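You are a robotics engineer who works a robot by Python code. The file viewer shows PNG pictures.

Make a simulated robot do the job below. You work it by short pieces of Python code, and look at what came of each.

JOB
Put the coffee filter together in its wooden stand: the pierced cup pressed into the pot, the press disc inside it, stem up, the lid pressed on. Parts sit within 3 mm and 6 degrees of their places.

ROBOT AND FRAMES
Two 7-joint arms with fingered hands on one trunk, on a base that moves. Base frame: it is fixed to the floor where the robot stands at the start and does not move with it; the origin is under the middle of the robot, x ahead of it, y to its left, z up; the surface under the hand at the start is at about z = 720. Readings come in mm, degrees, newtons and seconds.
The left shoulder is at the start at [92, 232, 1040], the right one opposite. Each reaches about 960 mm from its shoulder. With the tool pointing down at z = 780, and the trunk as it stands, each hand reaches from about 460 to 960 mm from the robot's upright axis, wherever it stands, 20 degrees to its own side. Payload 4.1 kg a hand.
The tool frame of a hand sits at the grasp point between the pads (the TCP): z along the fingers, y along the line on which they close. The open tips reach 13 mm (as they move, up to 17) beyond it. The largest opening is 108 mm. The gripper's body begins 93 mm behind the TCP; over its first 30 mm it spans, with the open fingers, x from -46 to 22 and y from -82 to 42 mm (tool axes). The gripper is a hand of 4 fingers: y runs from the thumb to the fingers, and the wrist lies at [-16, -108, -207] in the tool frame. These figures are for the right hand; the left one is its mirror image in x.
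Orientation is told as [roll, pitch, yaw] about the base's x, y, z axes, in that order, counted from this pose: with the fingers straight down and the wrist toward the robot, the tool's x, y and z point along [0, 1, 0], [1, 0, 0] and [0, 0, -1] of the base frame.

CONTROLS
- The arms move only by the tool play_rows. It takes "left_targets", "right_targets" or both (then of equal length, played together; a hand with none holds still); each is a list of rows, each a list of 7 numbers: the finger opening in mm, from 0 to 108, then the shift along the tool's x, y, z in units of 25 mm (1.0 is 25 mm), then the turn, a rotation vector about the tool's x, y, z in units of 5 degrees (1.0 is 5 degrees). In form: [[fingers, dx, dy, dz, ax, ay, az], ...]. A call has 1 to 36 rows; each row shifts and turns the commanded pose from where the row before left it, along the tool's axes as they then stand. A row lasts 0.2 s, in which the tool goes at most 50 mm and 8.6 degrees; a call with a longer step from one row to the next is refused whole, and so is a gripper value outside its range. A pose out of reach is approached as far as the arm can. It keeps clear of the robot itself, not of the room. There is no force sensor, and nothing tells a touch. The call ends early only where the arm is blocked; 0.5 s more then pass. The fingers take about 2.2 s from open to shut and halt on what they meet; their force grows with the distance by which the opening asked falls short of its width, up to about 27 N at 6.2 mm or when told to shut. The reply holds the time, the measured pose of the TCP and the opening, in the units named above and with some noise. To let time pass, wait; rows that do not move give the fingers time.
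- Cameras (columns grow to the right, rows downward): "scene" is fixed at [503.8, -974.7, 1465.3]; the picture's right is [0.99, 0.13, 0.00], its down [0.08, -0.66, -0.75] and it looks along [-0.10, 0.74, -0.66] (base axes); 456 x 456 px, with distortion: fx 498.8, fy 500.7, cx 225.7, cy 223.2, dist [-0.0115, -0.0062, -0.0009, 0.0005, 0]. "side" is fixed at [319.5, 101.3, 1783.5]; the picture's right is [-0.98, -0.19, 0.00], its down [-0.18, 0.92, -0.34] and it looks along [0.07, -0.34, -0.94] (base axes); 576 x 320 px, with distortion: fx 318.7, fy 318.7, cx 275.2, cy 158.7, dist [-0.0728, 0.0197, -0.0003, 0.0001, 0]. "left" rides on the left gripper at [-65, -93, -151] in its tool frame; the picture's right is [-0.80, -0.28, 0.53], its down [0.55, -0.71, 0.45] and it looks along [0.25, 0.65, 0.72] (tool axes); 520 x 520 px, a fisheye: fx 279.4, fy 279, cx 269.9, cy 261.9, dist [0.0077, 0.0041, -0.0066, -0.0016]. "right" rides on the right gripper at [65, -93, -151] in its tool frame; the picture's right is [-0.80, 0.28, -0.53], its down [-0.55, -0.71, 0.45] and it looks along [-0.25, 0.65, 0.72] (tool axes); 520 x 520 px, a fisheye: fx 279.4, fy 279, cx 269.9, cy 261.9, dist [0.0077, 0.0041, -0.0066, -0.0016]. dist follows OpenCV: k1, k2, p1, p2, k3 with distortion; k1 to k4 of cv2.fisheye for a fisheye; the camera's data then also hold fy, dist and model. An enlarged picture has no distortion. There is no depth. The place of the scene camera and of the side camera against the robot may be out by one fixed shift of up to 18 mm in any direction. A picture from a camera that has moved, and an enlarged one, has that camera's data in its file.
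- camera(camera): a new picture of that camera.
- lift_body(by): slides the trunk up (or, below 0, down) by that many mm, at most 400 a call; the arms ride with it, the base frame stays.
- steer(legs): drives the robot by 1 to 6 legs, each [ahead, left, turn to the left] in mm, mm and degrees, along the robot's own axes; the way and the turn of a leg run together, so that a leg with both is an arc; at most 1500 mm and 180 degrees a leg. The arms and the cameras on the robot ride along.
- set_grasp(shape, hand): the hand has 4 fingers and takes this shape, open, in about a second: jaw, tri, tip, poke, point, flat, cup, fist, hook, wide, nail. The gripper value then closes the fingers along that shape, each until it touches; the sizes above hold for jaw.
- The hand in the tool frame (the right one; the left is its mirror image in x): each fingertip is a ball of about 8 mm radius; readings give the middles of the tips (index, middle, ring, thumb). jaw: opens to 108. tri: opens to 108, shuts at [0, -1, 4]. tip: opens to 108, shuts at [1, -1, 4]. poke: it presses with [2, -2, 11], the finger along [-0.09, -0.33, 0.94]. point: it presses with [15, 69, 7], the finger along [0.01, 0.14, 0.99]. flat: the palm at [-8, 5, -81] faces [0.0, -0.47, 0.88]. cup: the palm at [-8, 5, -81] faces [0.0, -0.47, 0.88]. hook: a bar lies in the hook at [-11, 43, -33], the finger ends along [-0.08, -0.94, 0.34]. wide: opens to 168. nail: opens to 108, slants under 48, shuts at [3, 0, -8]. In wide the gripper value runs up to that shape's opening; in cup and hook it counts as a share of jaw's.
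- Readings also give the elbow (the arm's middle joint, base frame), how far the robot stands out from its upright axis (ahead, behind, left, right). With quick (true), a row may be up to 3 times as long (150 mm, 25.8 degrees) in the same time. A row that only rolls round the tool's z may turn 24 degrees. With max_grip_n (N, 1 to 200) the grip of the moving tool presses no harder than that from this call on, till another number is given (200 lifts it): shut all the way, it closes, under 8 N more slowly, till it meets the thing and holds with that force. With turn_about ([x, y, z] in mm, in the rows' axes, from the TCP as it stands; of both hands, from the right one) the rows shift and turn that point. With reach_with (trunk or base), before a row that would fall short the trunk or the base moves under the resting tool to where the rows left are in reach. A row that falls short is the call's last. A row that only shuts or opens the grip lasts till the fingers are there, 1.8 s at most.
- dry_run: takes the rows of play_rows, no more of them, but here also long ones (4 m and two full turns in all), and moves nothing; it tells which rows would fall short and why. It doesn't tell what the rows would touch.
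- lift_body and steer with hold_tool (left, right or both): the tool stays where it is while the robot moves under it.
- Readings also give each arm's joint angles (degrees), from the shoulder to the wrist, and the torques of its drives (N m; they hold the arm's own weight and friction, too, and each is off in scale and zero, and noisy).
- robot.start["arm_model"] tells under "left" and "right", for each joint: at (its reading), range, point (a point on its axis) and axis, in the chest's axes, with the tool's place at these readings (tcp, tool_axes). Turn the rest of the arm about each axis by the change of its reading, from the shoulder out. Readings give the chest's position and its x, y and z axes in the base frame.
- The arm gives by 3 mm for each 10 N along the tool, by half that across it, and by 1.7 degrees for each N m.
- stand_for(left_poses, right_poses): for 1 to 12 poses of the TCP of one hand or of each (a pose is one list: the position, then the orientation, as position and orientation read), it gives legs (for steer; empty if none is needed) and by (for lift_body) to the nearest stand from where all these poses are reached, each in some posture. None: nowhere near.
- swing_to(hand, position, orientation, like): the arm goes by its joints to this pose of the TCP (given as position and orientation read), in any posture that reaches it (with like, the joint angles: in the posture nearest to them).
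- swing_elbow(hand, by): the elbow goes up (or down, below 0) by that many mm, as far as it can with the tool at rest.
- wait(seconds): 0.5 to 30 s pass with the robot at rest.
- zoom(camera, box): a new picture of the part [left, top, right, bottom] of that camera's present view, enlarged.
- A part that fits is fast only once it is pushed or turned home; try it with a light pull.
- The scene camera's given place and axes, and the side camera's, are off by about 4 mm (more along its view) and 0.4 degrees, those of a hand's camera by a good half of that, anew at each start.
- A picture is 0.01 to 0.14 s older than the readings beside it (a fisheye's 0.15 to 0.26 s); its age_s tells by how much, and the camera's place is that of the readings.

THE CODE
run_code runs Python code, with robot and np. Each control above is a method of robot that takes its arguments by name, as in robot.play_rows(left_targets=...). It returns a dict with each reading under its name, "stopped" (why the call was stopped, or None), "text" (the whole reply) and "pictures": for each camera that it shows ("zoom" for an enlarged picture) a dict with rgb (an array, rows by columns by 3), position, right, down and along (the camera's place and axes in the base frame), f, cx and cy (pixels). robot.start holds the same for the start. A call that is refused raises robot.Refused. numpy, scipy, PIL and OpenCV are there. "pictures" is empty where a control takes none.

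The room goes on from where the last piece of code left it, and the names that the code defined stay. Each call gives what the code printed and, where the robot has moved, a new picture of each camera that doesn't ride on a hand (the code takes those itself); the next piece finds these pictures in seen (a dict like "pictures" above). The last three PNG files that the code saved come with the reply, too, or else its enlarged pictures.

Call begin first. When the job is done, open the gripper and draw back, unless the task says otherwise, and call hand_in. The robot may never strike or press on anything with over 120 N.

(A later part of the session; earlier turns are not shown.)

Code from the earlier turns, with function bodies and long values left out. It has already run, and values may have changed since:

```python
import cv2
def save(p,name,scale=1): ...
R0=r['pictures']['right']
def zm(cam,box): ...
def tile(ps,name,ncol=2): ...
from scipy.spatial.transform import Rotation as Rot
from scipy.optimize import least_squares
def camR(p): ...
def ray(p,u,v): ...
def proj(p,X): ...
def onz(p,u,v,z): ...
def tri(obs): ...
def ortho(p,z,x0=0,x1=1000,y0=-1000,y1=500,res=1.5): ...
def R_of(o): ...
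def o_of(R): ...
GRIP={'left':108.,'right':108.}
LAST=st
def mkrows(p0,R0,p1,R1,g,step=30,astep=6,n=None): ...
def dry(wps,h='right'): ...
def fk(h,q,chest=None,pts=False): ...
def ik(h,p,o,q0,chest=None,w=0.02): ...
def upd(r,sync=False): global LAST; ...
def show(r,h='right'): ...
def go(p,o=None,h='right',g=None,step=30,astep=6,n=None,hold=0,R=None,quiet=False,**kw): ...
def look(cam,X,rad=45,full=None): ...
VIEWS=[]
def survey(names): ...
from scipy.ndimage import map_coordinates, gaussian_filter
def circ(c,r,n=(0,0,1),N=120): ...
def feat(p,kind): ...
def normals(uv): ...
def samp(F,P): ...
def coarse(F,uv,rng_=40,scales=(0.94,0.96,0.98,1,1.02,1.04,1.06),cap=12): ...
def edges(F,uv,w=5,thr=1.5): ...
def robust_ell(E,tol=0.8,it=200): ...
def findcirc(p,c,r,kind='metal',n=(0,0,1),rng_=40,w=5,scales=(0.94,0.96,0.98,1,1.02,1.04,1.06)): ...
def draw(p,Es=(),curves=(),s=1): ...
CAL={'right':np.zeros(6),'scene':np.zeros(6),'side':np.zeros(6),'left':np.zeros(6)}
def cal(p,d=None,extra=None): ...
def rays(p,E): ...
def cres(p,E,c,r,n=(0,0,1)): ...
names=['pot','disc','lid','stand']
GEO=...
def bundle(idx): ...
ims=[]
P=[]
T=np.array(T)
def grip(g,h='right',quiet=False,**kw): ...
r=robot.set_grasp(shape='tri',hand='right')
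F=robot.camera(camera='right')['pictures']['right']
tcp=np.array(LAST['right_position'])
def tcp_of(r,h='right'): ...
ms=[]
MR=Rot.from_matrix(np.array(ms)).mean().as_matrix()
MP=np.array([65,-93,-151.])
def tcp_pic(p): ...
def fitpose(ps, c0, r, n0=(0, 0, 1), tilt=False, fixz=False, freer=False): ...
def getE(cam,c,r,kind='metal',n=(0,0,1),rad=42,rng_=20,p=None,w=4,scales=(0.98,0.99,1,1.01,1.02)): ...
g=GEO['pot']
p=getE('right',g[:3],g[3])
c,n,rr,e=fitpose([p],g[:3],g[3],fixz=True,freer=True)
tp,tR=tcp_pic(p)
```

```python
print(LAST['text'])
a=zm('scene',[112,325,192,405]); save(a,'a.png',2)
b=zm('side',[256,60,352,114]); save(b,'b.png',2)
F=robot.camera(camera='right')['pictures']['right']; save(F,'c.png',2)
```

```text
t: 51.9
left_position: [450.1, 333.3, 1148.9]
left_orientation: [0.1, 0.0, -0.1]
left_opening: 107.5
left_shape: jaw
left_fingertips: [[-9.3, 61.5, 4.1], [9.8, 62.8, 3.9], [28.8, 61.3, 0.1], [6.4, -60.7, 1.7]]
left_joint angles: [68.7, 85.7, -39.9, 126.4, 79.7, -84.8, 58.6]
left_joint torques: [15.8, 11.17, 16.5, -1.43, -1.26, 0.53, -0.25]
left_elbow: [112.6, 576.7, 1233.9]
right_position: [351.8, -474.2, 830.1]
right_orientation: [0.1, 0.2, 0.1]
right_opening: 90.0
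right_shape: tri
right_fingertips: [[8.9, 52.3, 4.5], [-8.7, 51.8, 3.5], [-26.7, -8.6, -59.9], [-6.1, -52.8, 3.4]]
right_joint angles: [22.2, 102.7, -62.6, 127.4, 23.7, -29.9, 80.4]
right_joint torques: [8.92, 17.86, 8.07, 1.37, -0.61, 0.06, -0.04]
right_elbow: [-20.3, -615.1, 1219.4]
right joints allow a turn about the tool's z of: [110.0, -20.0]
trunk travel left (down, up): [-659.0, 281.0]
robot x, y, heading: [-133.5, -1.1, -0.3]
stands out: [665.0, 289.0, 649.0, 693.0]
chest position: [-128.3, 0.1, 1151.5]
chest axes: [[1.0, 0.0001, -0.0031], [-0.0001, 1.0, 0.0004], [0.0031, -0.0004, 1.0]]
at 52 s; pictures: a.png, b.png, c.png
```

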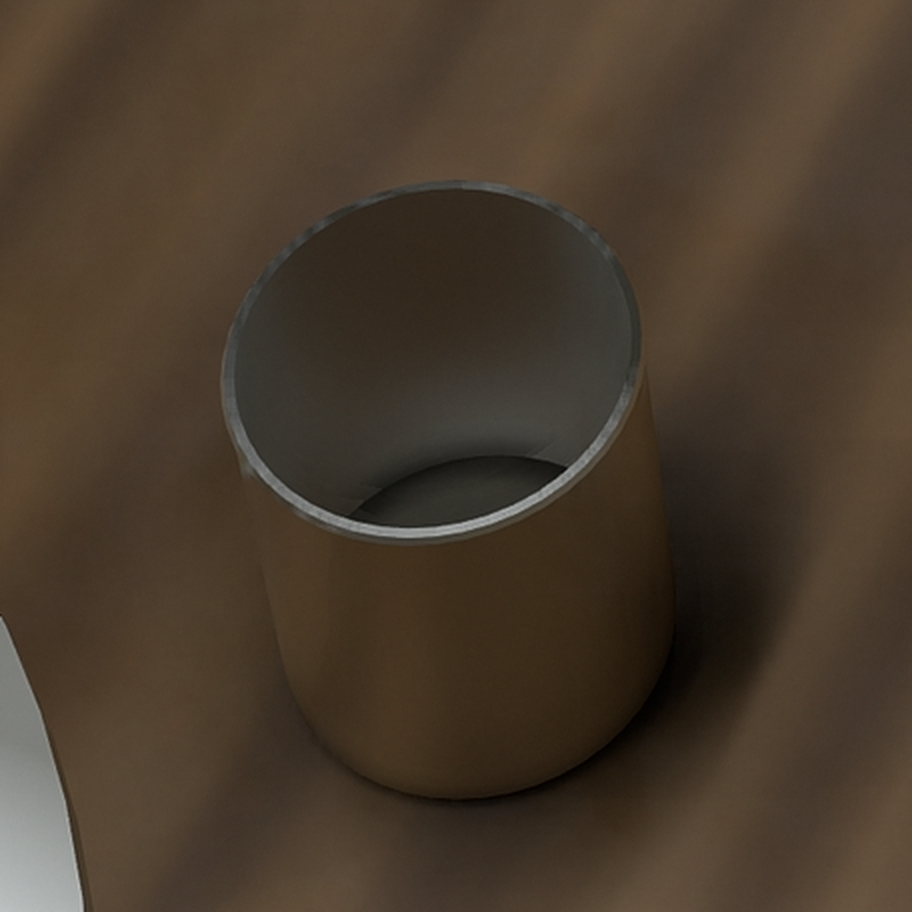

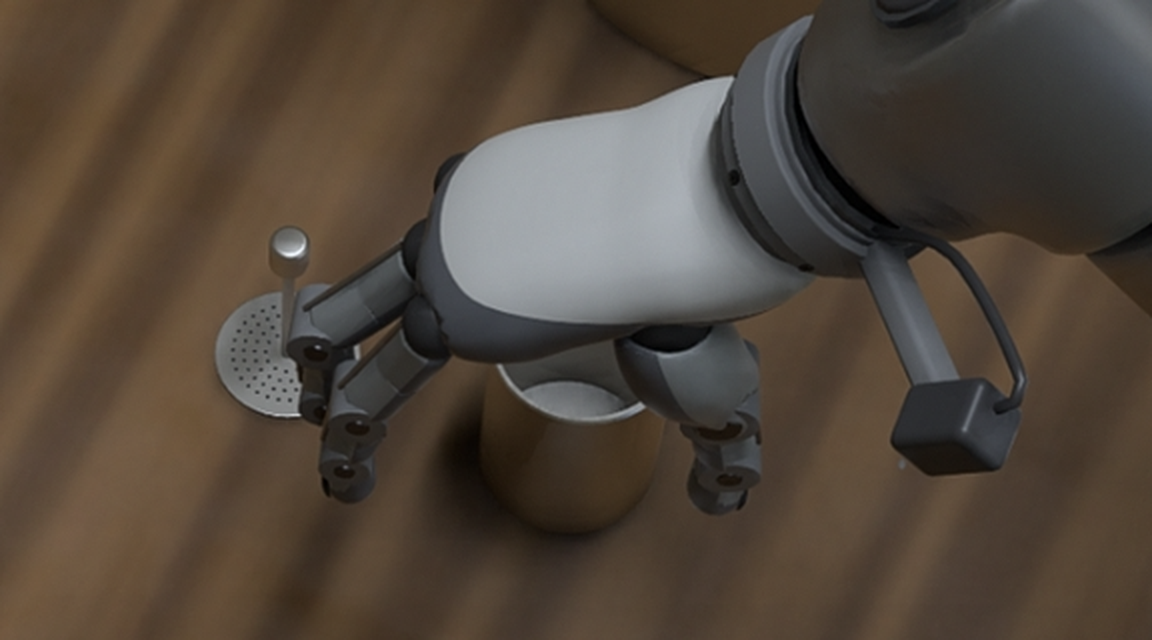

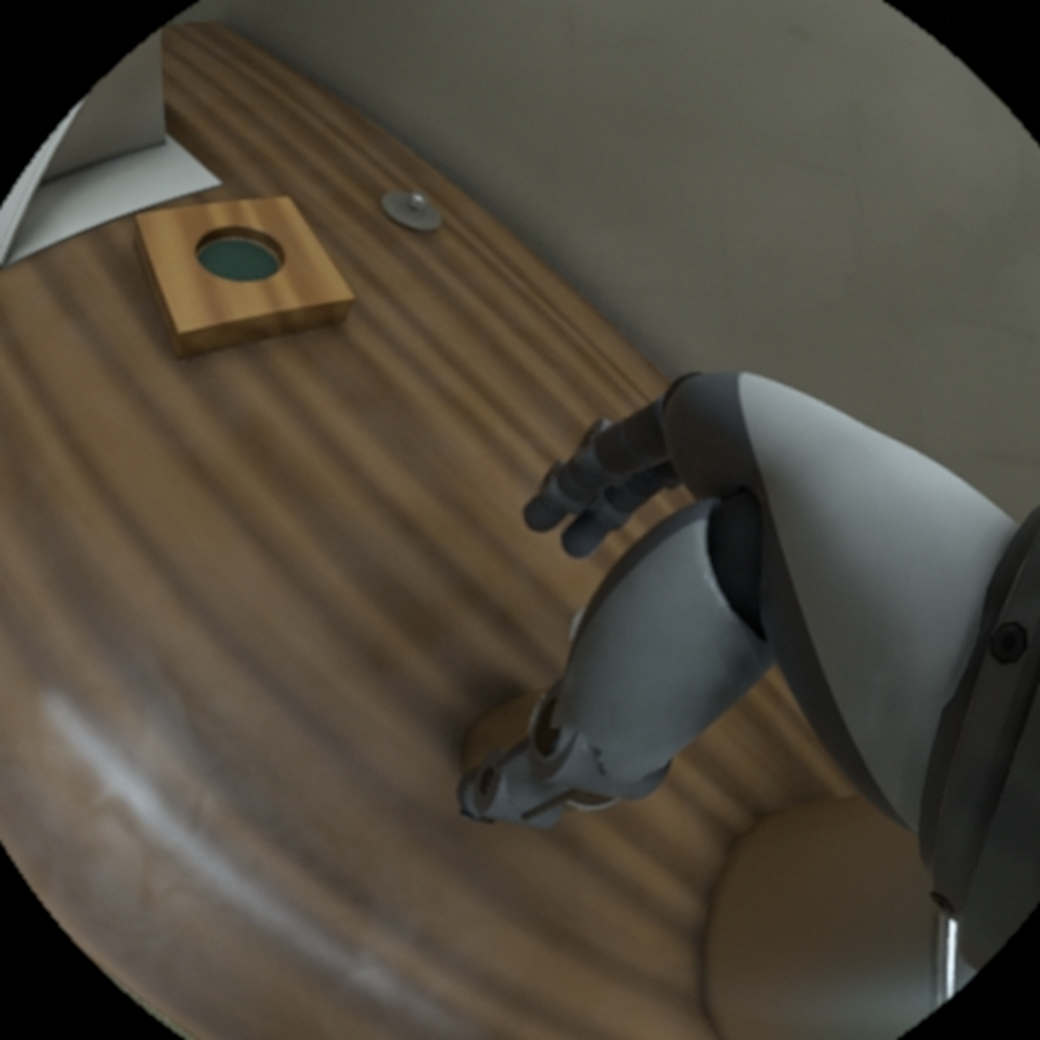

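```python
tp,tR=tcp_of(LAST)
tips=np.array([tp+tR@np.array(t) for t in LAST['right_fingertips']]); print(tips)
ps=cal(look('scene',tp+[0,0,10],85)); pd=cal(look('side',tp+[0,0,0],60))
tile([draw(ps,curves=[tips],s=2),draw(pd,curves=[tips],s=2)],'a.png',1)
go([351,-472.5,900],[0,0,0],step=15); go([380,-440,900],[0,0,0],hold=2)
a['cam']='scene'; pa=cal(a); print(onz(pa,215,181,793))
c0=onz(pa,215,181,793)
GEO['pot'][:3]=c0
def meas(n,cams=('scene','side'),c0=None,r=None,kind=None,rng_=20,**kw):
    g=GEO[n]; c0=g[:3] if c0 is None else c0; r=g[3] if r is None else r
    kind=kind or ('green' if n=='stand' else 'metal')
    ps=[getE(cam,c0,r,kind,rng_=rng_) for cam in cams]
    c,nn,rr,e=fitpose(ps,c0,r,**kw)
    with np.printoptions(precision=2): print(n,cams,c,nn*57.3 if kw.get('tilt') else '',round(rr,2),round(e,2),[len(p['E']) for p in ps])
    return c,nn,ps
ims=[]
for n in names:
    c,nn,ps=meas(n); print('   was',GEO[n]); ims+=[draw(p,[p['E']]) for p in ps]
tile(ims,'b.png',4)
```

```text
[[ 404.1 -465.2  825.4]
 [ 403.6 -482.8  826.4]
 [ 343.5 -501.   890. ]
 [ 299.  -480.4  826.9]]
t 53.2 stopped None right [352.4, -473.8, 900.3] [0.1, 0.2, 0.1] open 90.0 q [27.5, 110.9, -59.8, 132.9, 38.8, -30.3, 72.5]
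   err [ 1.4 -1.3  0.3]
t 54.2 stopped None right [378.1, -442.8, 901.0] [0.1, 0.2, 0.1] open 90.0 q [31.3, 103.6, -56.8, 133.1, 43.0, -40.2, 69.7]
   err [-1.9 -2.8  1. ]
[ 344.8 -544.6  793. ]
pot ('scene', 'side') [ 344.28 -547.51  793.02]  29.04 0.13 [104, 68]
   was [ 344.8 -544.6  793.    29. ]
disc ('scene', 'side') [ 440.68 -566.6   724.52]  23.86 0.27 [118, 74]
   was [ 440.6 -566.7  724.8   23.9]
lid ('scene', 'side') [ 712.85 -274.32  729.86]  29.52 0.09 [120, 120]
   was [ 712.8 -274.4  729.9   29.5]
stand ('scene', 'side') [ 519.09 -236.63  747.03]  30.33 0.13 [117, 110]
   was [ 519.1 -236.6  747.    30.3]
at 54 s; pictures: scene, side, a.png
```

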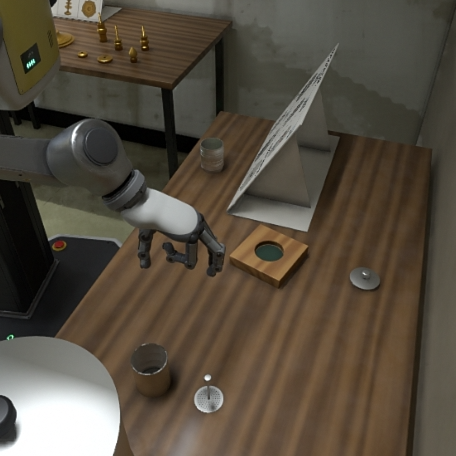

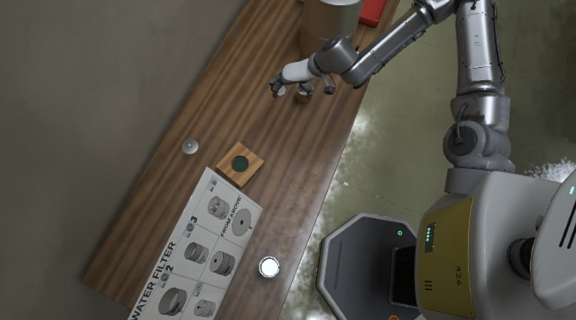

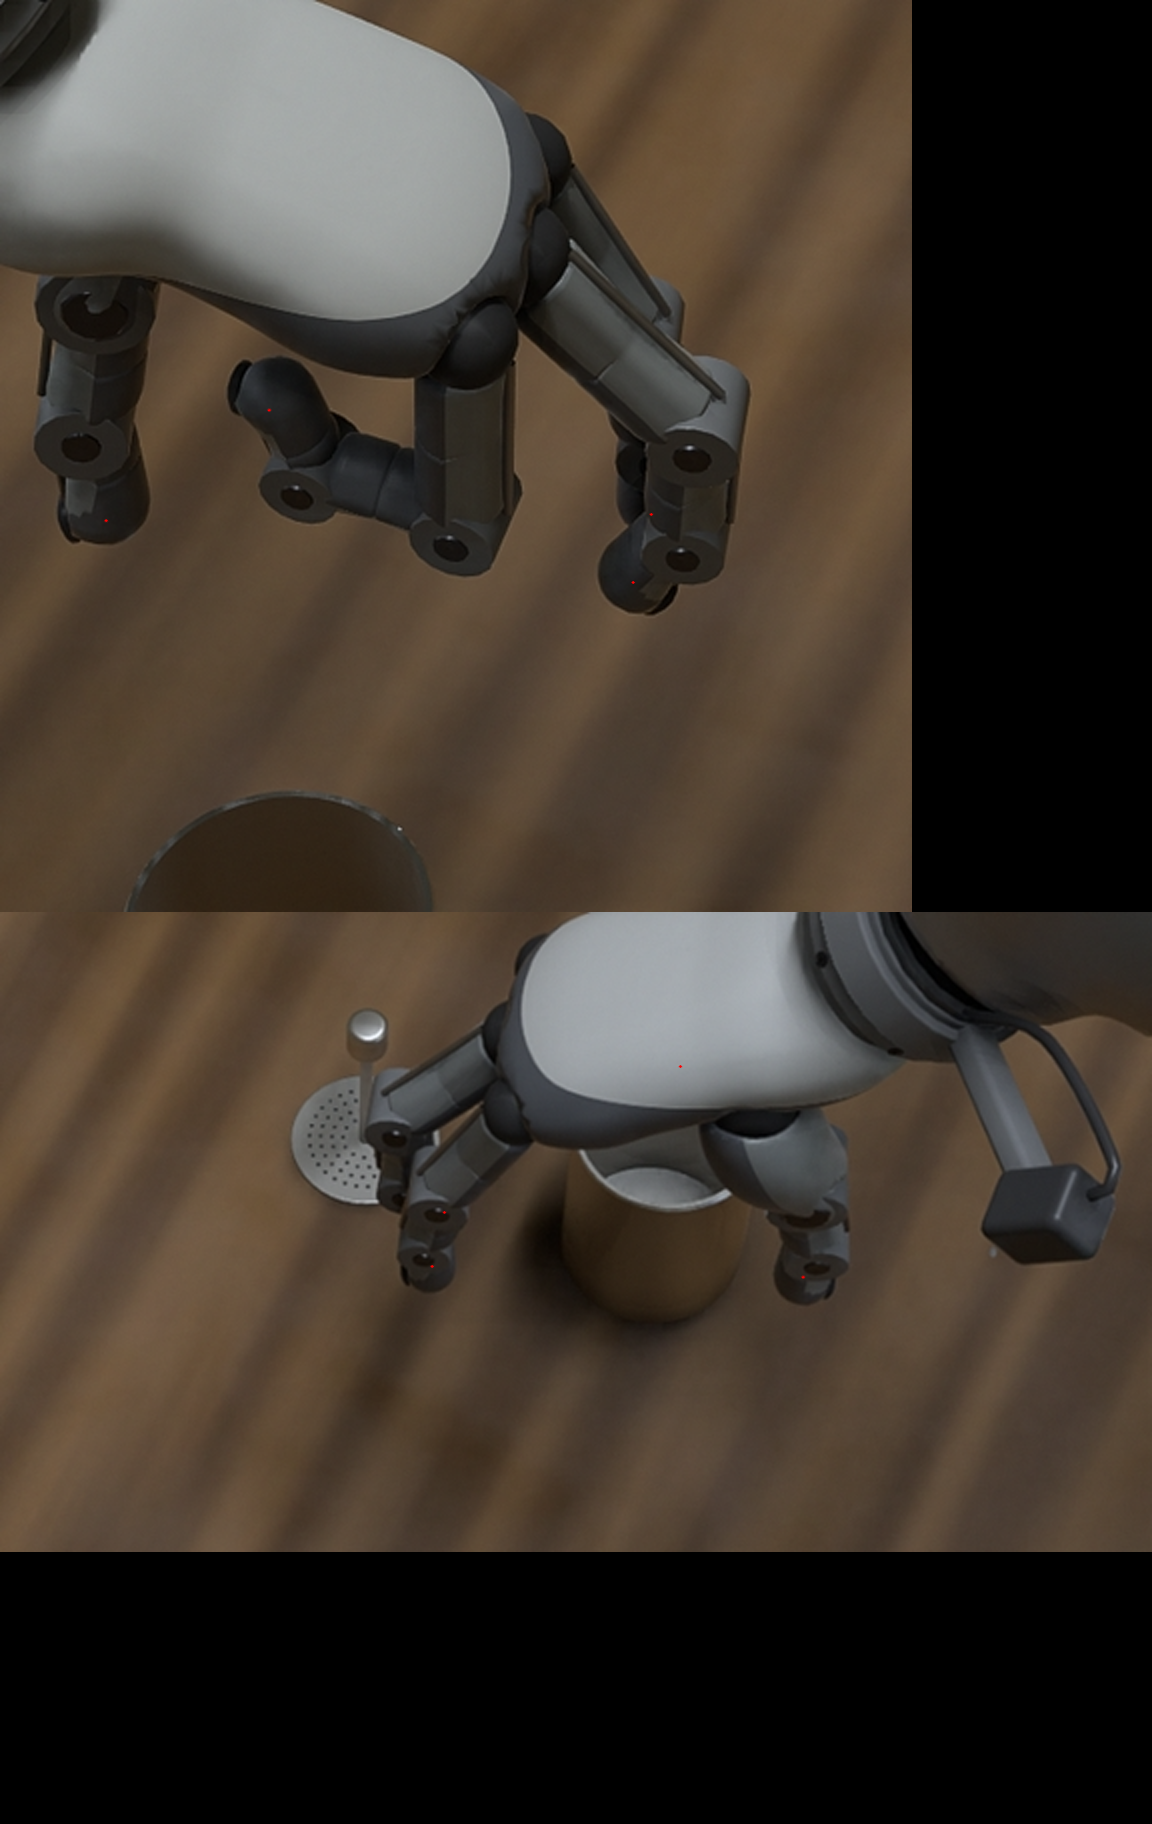

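```python
robot.wait(seconds=1)
c,nn,ps=meas('pot'); GEO['pot'][:3]=c
grip(82)
go([c[0],c[1],900],[0,0,0],step=20); go([c[0],c[1],835],step=15,hold=2)
g=GEO['pot']
p=getE('right',g[:3],g[3]); c,n,rr,e=fitpose([p],g[:3],g[3]); print(c,e,len(p['E']))
c,n,rr,e=fitpose([p],g[:3],g[3],fixz=True,freer=True); print(c,rr,e)
tile([draw(p,[p['E']]),look('scene',g[:3]+[0,0,20],70)],'a.png')
```

```text
pot ('scene', 'side') [ 344.27 -547.49  792.99]  29.04 0.12 [104, 67]
grip 82 -> 81.2 [[9.1, 48.6, 4.4], [-9.2, 47.5, 3.8], [-26.7, -8.6, -59.9], [-4.3, -48.4, 3.2]] [378.5, -442.9, 900.7] None
t 58.3 stopped None right [345.3, -547.1, 901.1] [0.1, 0.2, 0.0] open 81.3 q [24.6, 115.4, -61.4, 124.8, 47.9, -18.3, 61.6]
   err [1.  0.4 1.1]
t 59.8 stopped None right [345.2, -547.0, 834.9] [0.1, 0.3, 0.0] open 81.3 q [20.9, 107.7, -65.3, 119.1, 26.5, -16.3, 77.0]
   err [ 0.9  0.5 -0.1]
[ 345.  -549.4  790.6] 0.03804625038068615 101
[ 343.9 -548.6  793. ] 28.68894103552812 0.03758019494864989
at 60 s; pictures: scene, side, a.png
```

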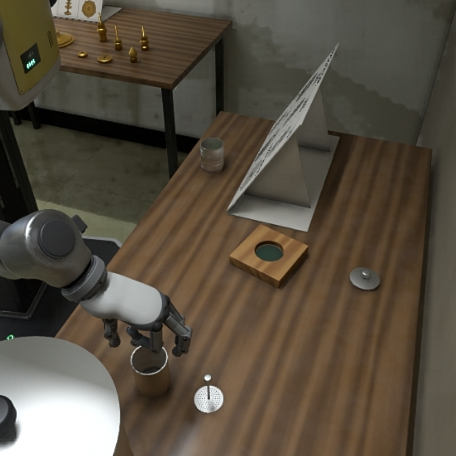

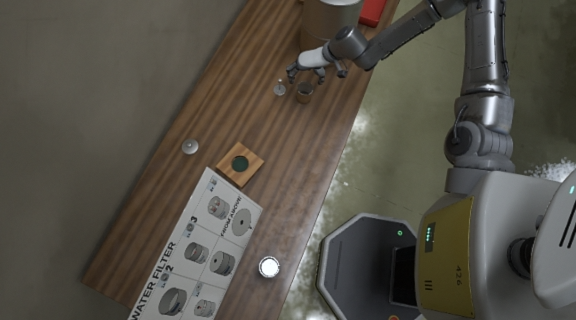

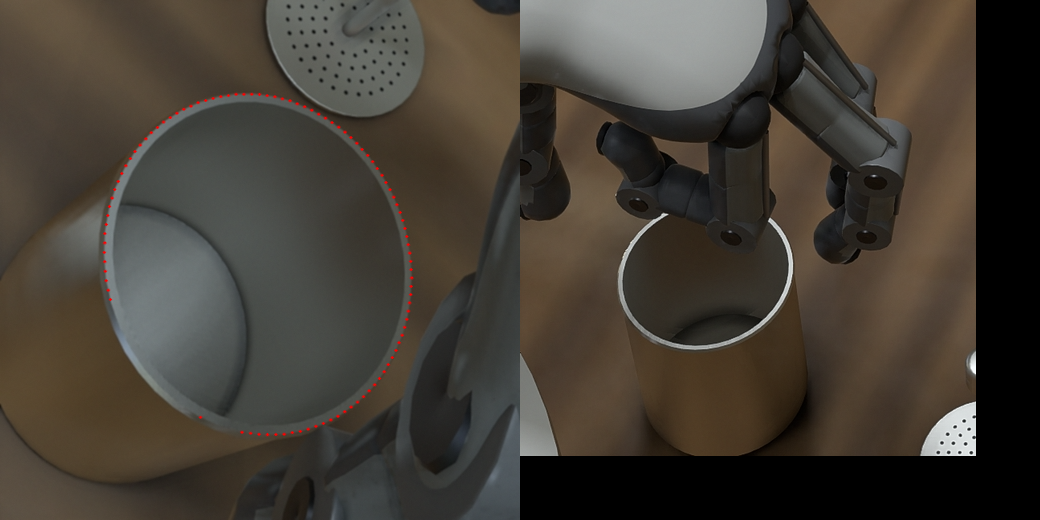

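```python
go([343.5,-547.5,800],step=12); go([343.5,-547.5,783],step=8,hold=1)
g=GEO['pot']
p=getE('right',g[:3],28.8,rng_=40); c,n,rr,e=fitpose([p],g[:3],28.8); print(c,e,len(p['E']))
tp,tR=tcp_pic(cal(p,-CAL['right'])); print('in tool',tR.T@(c-tp))
tile([draw(p,[p['E']]),look('scene',g[:3],70)],'a.png')
```

```text
t 61.6 stopped None right [346.4, -546.6, 800.9] [0.2, 0.4, 0.0] open 81.3 q [17.4, 103.3, -64.2, 115.7, 19.1, -16.3, 81.7]
   err [2.9 0.9 0.9]
t 62.6 stopped None right [344.6, -547.5, 782.8] [0.2, 0.4, 0.0] open 81.3 q [18.2, 101.0, -66.7, 113.3, 13.8, -15.7, 85.6]
   err [ 1.1  0.  -0.2]
[ 342.3 -546.7  793.6] 0.1422087458994637 42
in tool [-0.4 -3.  -9.8]
at 63 s; pictures: scene, side, a.png
```

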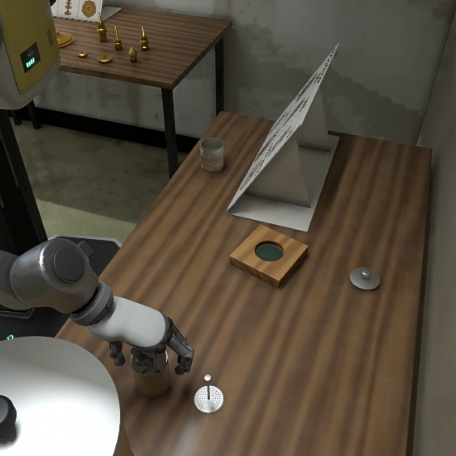

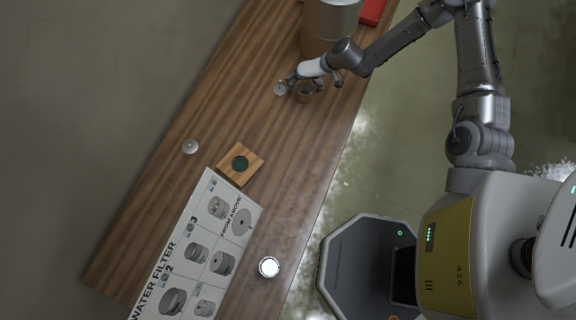

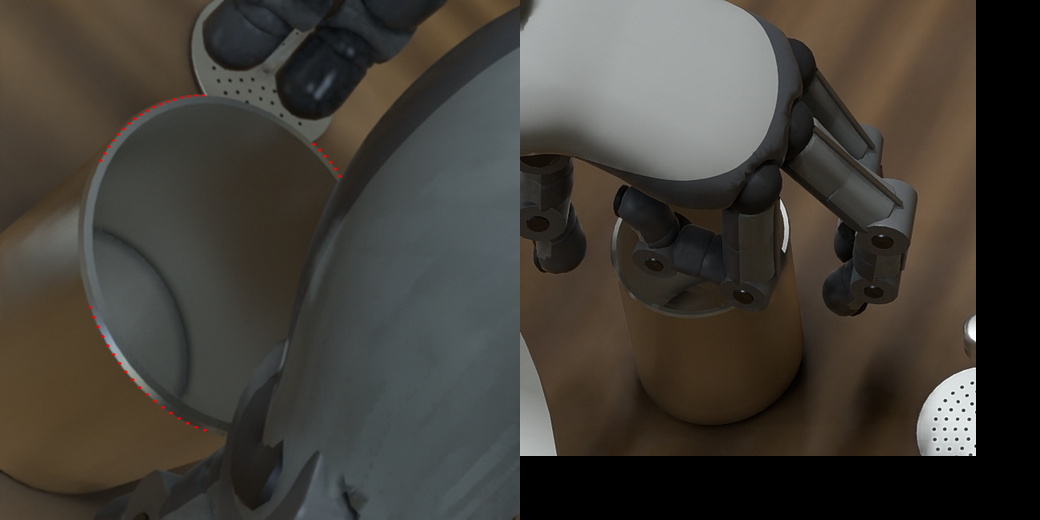

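```python
grip(66); grip(0,max_grip_n=15)
a1=look('scene',GEO['pot'][:3],70)
go([343.5,-547.5,810],step=7,hold=2); print(LAST['right_fingertips'],LAST['right_opening'])
tp,tR=tcp_of(LAST)
c0=tp+[0,0,10]
tile([a1,look('scene',c0-[0,0,20],70),look('right',c0-[0,0,15],55),look('side',c0-[0,0,20],50)],'a.png')
```

```text
grip 66 -> 65.7 [[8.9, 41.2, 4.3], [-8.5, 39.1, 3.6], [-26.7, -8.6, -59.9], [-3.8, -40.6, 4.0]] [344.4, -547.4, 782.9] None
grip 0 -> 53.9 [[9.2, 33.7, 3.8], [-10.1, 35.1, 4.4], [-27.7, -9.0, -61.8], [-3.0, -34.7, 2.9]] [344.4, -547.4, 782.6] None
t 66.7 stopped None right [343.7, -546.7, 809.1] [0.2, 0.4, 0.0] open 51.7 q [20.7, 104.5, -67.7, 116.3, 18.5, -15.8, 82.9]
   err [ 0.2  0.8 -0.9]
[[10.0, 34.1, 4.4], [-9.5, 35.8, 3.3], [-27.2, -4.0, -70.4], [-3.0, -34.7, 2.9]] 51.7
at 67 s; pictures: scene, side, a.png
```

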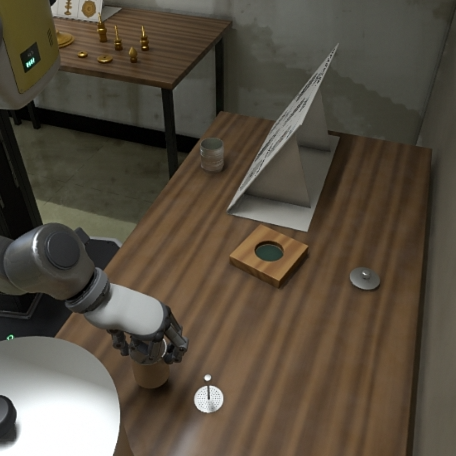

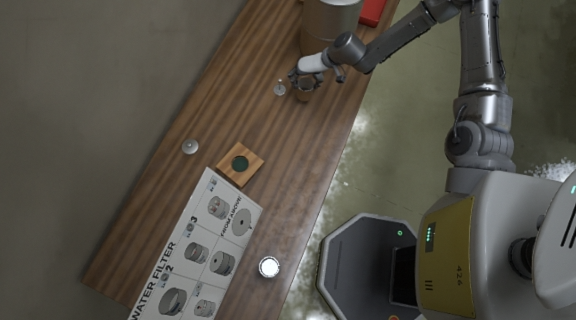

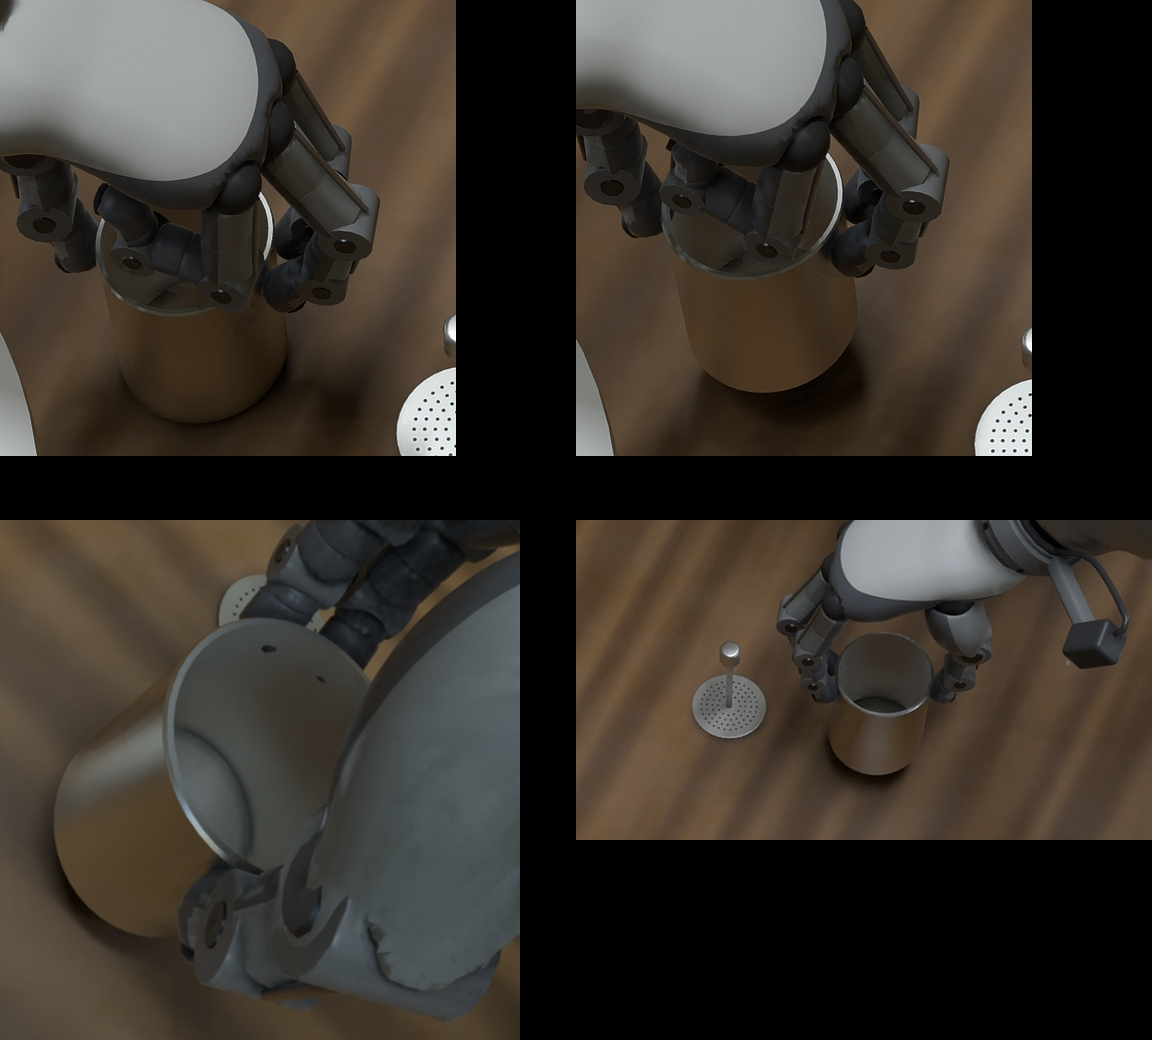

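```python
go([343.5,-547.5,860],step=15); go([519,-236.6,850],[0,0,10],step=20,hold=2); print(LAST['right_fingertips'],LAST['right_opening'])
tp,tR=tcp_of(LAST)
c0=tp+[0,0,10]
PS=[cal(look('scene',c0-[0,0,40],70)),cal(look('right',c0-[0,0,25],55)),cal(look('side',c0-[0,0,30],50))]
tile([draw(p,curves=[circ(c0,29,N=40),circ(c0-[0,0,68],28.5,N=40),circ(GEO['stand'][:3],30.3,N=40)],s=1.5) for p in PS],'a.png')
```

```text
t 68.0 stopped None right [341.9, -546.7, 860.6] [0.2, 0.4, 0.0] open 51.7 q [25.0, 111.0, -67.8, 121.7, 31.8, -16.3, 73.4]
   err [-1.6  0.8  0.6]
t 73.3 stopped None right [518.5, -235.9, 849.5] [0.1, -0.1, 10.2] open 51.9 q [53.9, 64.2, -68.0, 117.3, 39.5, -60.7, 65.8]
   err [-0.5  0.7 -0.5]
[[9.7, 33.0, 4.5], [-9.5, 35.8, 3.3], [-27.2, -4.0, -70.4], [-3.0, -34.7, 2.9]] 51.9
at 73 s; pictures: scene, side, a.png
```

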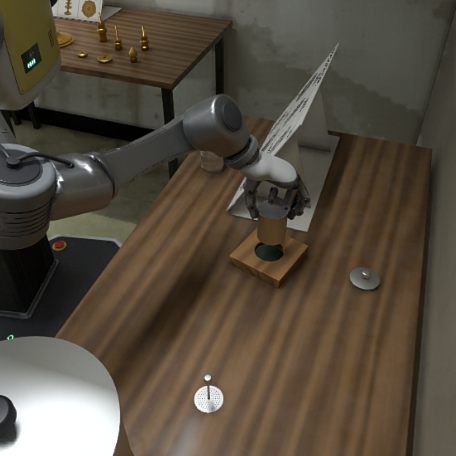

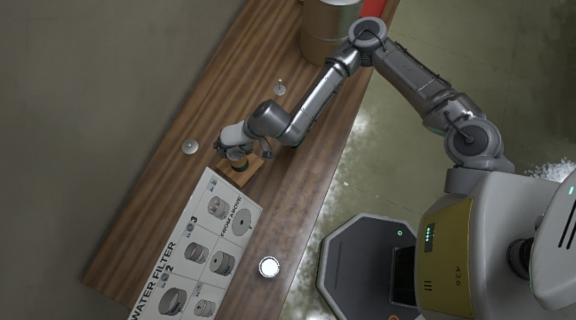

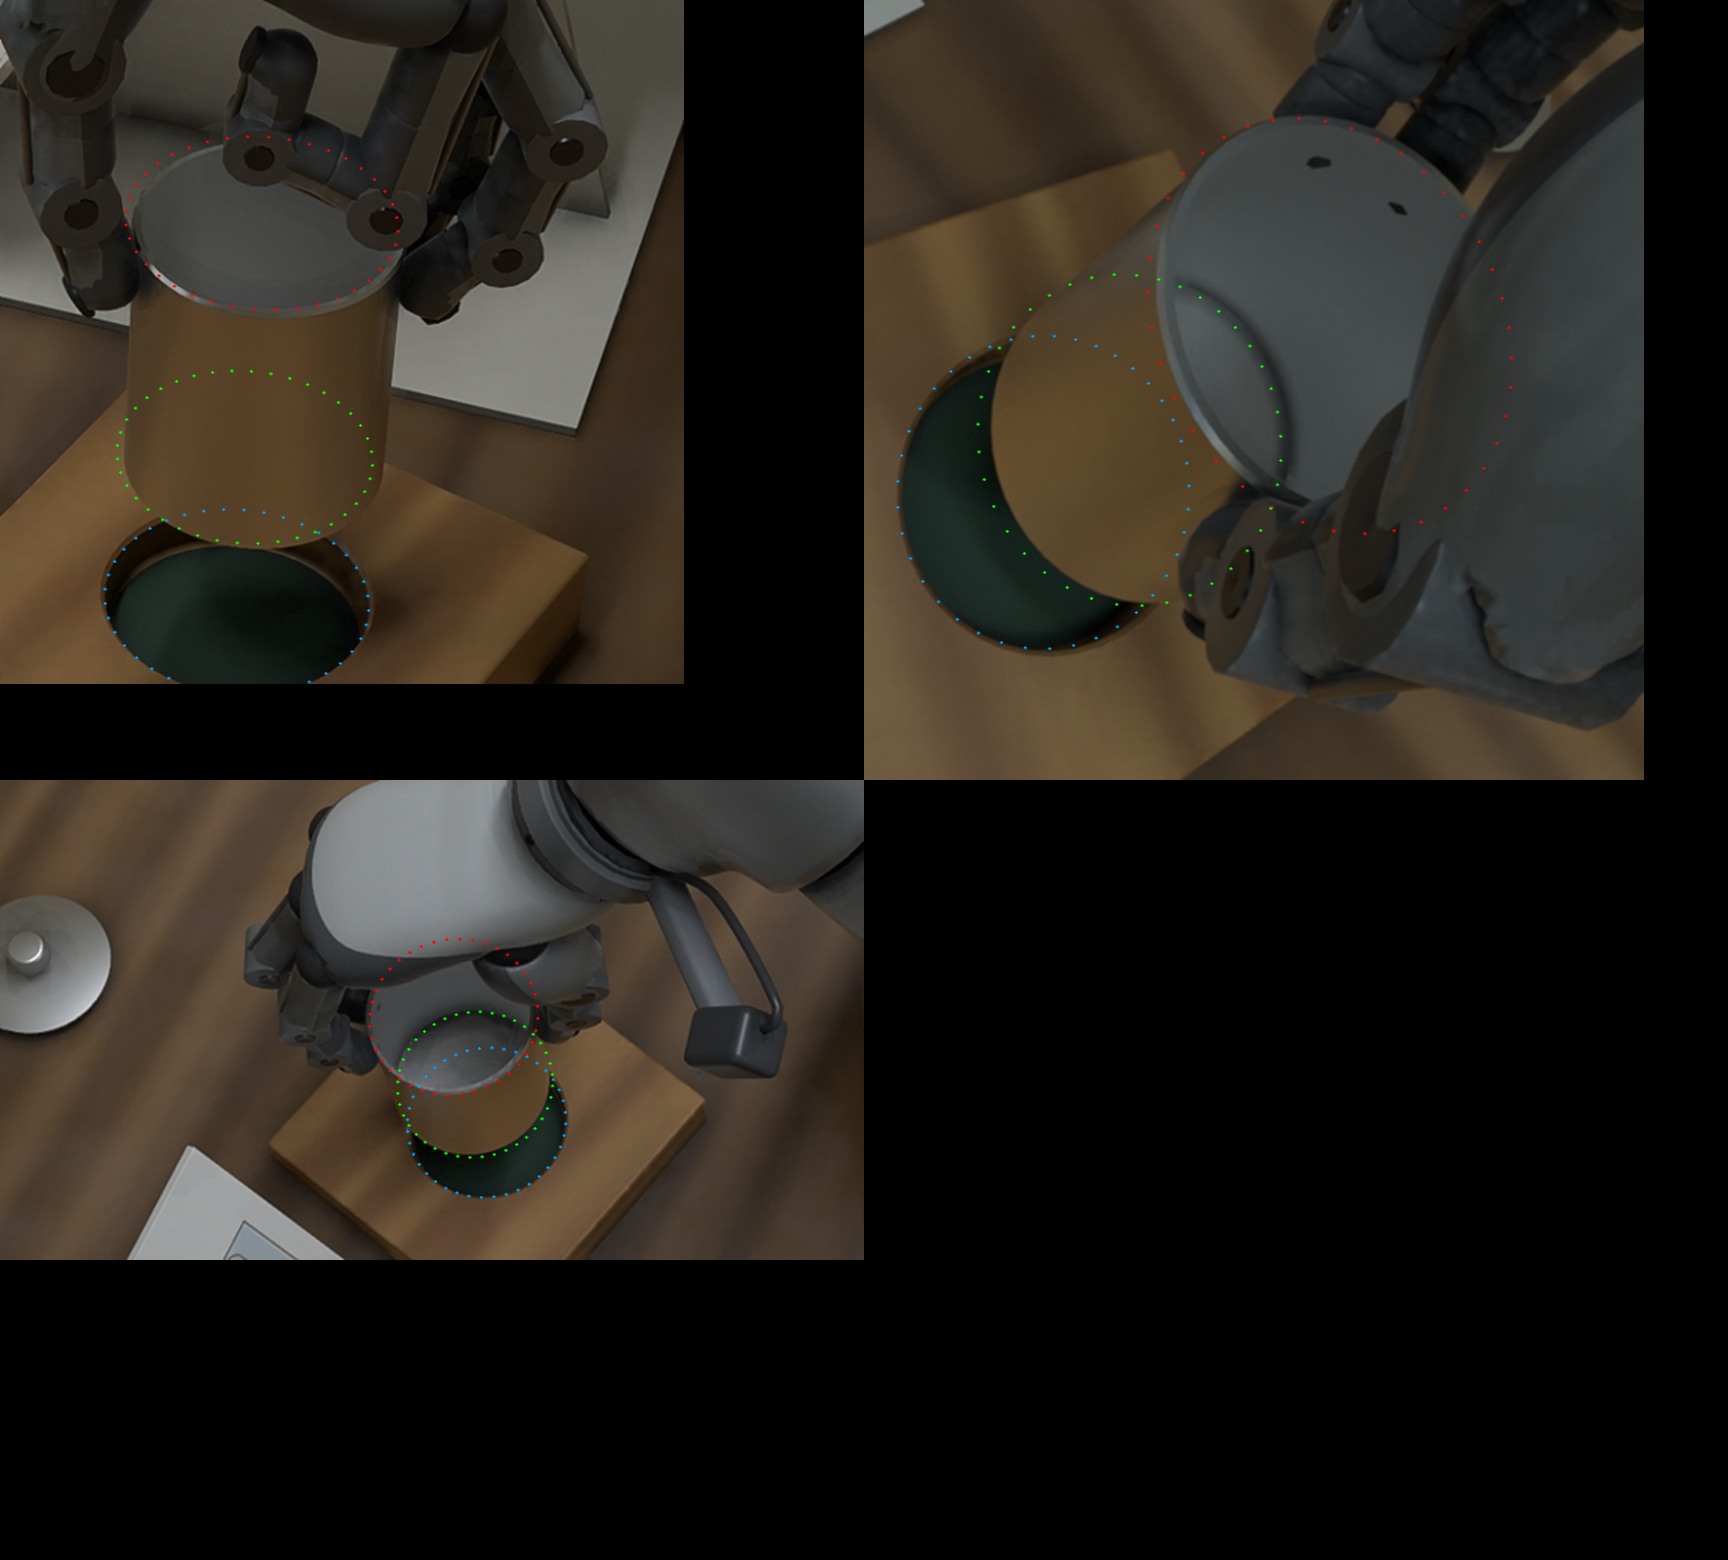

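```python
from scipy.spatial import ConvexHull
def frame(n):
    n=np.array(n,float); n/=np.linalg.norm(n); a=np.cross([0,1,0],n); a/=np.linalg.norm(a); return np.stack([a,np.cross(n,a),n],1)
def contour(p,c,n,prof,rings=(),sp=4,hmin=None):
    # returns local 3D points and 2D normals
    Fm=frame(n); Ls=[];Ns=[]
    if prof is not None:
        L=np.concatenate([circ([0,0,h],r,N=180) for h,r in prof]); uv=proj(p,c+L@Fm.T)
        v=ConvexHull(uv).vertices; v=np.r_[v,v[0]]
        s=np.r_[0,np.cumsum(np.linalg.norm(np.diff(uv[v],axis=0),axis=1))]; t=np.arange(0,s[-1]-sp/2,sp)
        Lh=np.stack([np.interp(t,s,L[v,k]) for k in range(3)],1)
        Ls.append(Lh); Ns.append(normals(proj(p,c+Lh@Fm.T)))
    for h,r in rings:
        L=circ([0,0,h],r,N=120); Ls.append(L); Ns.append(normals(proj(p,c+L@Fm.T)))
    return np.concatenate(Ls),np.concatenate(Ns)
def coledge(p,uv,nr,w,thr=3):
    if '_s' not in p: p['_s']=[gaussian_filter(np.asarray(p['rgb'])[...,k].astype(float),0.9) for k in range(3)]
    s=np.arange(-w,w+.01,0.25); P=uv[:,None]+s[None,:,None]*nr[:,None]
    G=np.sqrt(sum((samp(F,P-0.9*nr[:,None])-samp(F,P+0.9*nr[:,None]))**2 for F in p['_s']))
    i=G.argmax(1); H,W=p['rgb'].shape[:2]
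    ok=(G.max(1)>thr)&(i>0)&(i<len(s)-1)&(uv[:,0]>w)&(uv[:,1]>w)&(uv[:,0]<W-w)&(uv[:,1]<H-w)
    return P[np.arange(len(uv)),i],ok
def fitrev(ps,c,n,prof,rings=(),ws=(2.5,1.5,1,0.6,0.5),tilt=True,fixz=False,wts=None,verbose=True):
    c=np.array(c,float); n=np.array(n,float); n/=np.linalg.norm(n)
    for wmm in ws:
        D=[]
        for p in ps:
            k=p['f']/((c-p['position'])@p['along'])
            L,nr=contour(p,c,n,prof,rings); uv=proj(p,c+L@frame(n).T)
            E,ok=coledge(p,uv,nr,max(2,wmm*k)); D.append((L[ok],nr[ok],E[ok],k))
        def un(x): 
            m=n+np.array([x[3],x[4],0])*(0.02 if tilt else 0); return c+x[:3]*[1,1,0 if fixz else 1],m/np.linalg.norm(m)
        def f(x):
            cc,m=un(x); Fm=frame(m)
            return np.concatenate([np.sum((proj(p,cc+L@Fm.T)-E)*nr,1)/k for p,(L,nr,E,k) in zip(ps,D)]+[x*0.02])
        s=least_squares(f,np.zeros(5),loss='cauchy',f_scale=max(0.15,wmm/4)); c,n=un(s.x)
    for p,d in zip(ps,D): p['E']=d[2]; p['M']=proj(p,c+contour(p,c,n,prof,rings,sp=12)[0]@frame(n).T)
    if verbose:
        with np.printoptions(precision=2): print('fit',c,'tilt',n[:2]*57.3,'med',round(np.median(np.abs(s.fun)),2),[len(d[2]) for d in D])
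    return c,n
def lock(p,c,r,kind,**kw):
    # shift a hand picture so that a known circle falls where it is seen
    q=getE(None,c,r,kind,p=p,**kw); cc,_,_,e=fitpose([q],c,r,fixz=True)
    q['position']=q['position']+(np.array(c)-cc); print('  lock shift',np.array(c)-cc,round(e,2),len(q['E'])); return q
def showfit(ps,name='a.png',s=1.5): tile([draw(p,[p['M']],s=s) for p in ps],name)
# pot profile from standing views
v=[cal(VIEWS[i]) for i in (17,21)]
c00=np.array([351.58,-472.39,793.22])
for rb in (28.2,28.5,28.8):
  for hb in (-67,-68.5,-70):
    print(rb,hb,end=' '); fitrev(v,c00,[0,0,1],[(0,28.8),(-1,28.8),(-2,rb),(hb,rb)],ws=(1,0.6))
```

```text
28.2 -67 fit [ 351.36 -471.84  793.79] tilt [-0.71  2.46] med 0.13 [171, 76]
28.2 -68.5 fit [ 351.87 -473.9   792.41] tilt [ 0.29 -2.09] med 0.15 [165, 80]
28.2 -70 fit [ 351.59 -472.79  793.62] tilt [ 0.18 -0.82] med 0.13 [179, 82]
28.5 -67 fit [ 351.42 -472.02  793.82] tilt [-0.36  2.03] med 0.11 [188, 73]
28.5 -68.5 fit [ 351.55 -472.56  793.61] tilt [ 0.   -0.02] med 0.11 [183, 83]
28.5 -70 fit [ 351.63 -472.89  793.7 ] tilt [ 0.32 -1.1 ] med 0.14 [184, 85]
28.8 -67 fit [ 351.47 -472.17  793.76] tilt [-0.04  1.47] med 0.1 [194, 71]
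28.8 -68.5 fit [ 351.6  -472.68  793.63] tilt [ 0.29 -0.35] med 0.08 [193, 83]
28.8 -70 fit [ 351.49 -472.38  793.67] tilt [0.01 0.69] med 0.1 [176, 84]
at 73 s; pictures: none, as the robot has not moved
```

```python
POT=[(0,28.8),(-1,28.8),(-2,28.5),(-68.5,28.5)]
g=GEO['stand']
PS[1]=lock(PS[1],g[:3],g[3],'green',rng_=6,scales=(1,))
for ps in (PS,[PS[0],PS[2]],[PS[0],PS[1]],PS):
    c,n=fitrev(ps,c0+[1.5,-1.3,-0.5],[0,0,1],POT,rings=[(0,28.8)]); print('   bottom',c-70*n,'off',(c-70*n-g[:3]))
showfit(PS); robot.wait(seconds=0.5);
```

```text
lock shift [0.1 0.7 0. ] 0.17 49
fit [ 520.41 -236.47  859.35] tilt [-0.08  0.25] med 0.17 [210, 212, 145]
   bottom [ 520.5 -236.8  789.4] off [ 1.4 -0.2 42.3]
fit [ 520.14 -236.65  859.35] tilt [-0.24  0.2 ] med 0.15 [205, 137]
   bottom [ 520.4 -236.9  789.4] off [ 1.4 -0.3 42.3]
fit [ 520.54 -236.41  859.34] tilt [-0.13  0.17] med 0.14 [204, 234]
   bottom [ 520.7 -236.6  789.3] off [ 1.6  0.  42.3]
fit [ 520.41 -236.47  859.35] tilt [-0.08  0.25] med 0.17 [210, 212, 145]
   bottom [ 520.5 -236.8  789.4] off [ 1.4 -0.2 42.3]
at 74 s; pictures: scene, side, a.png
```

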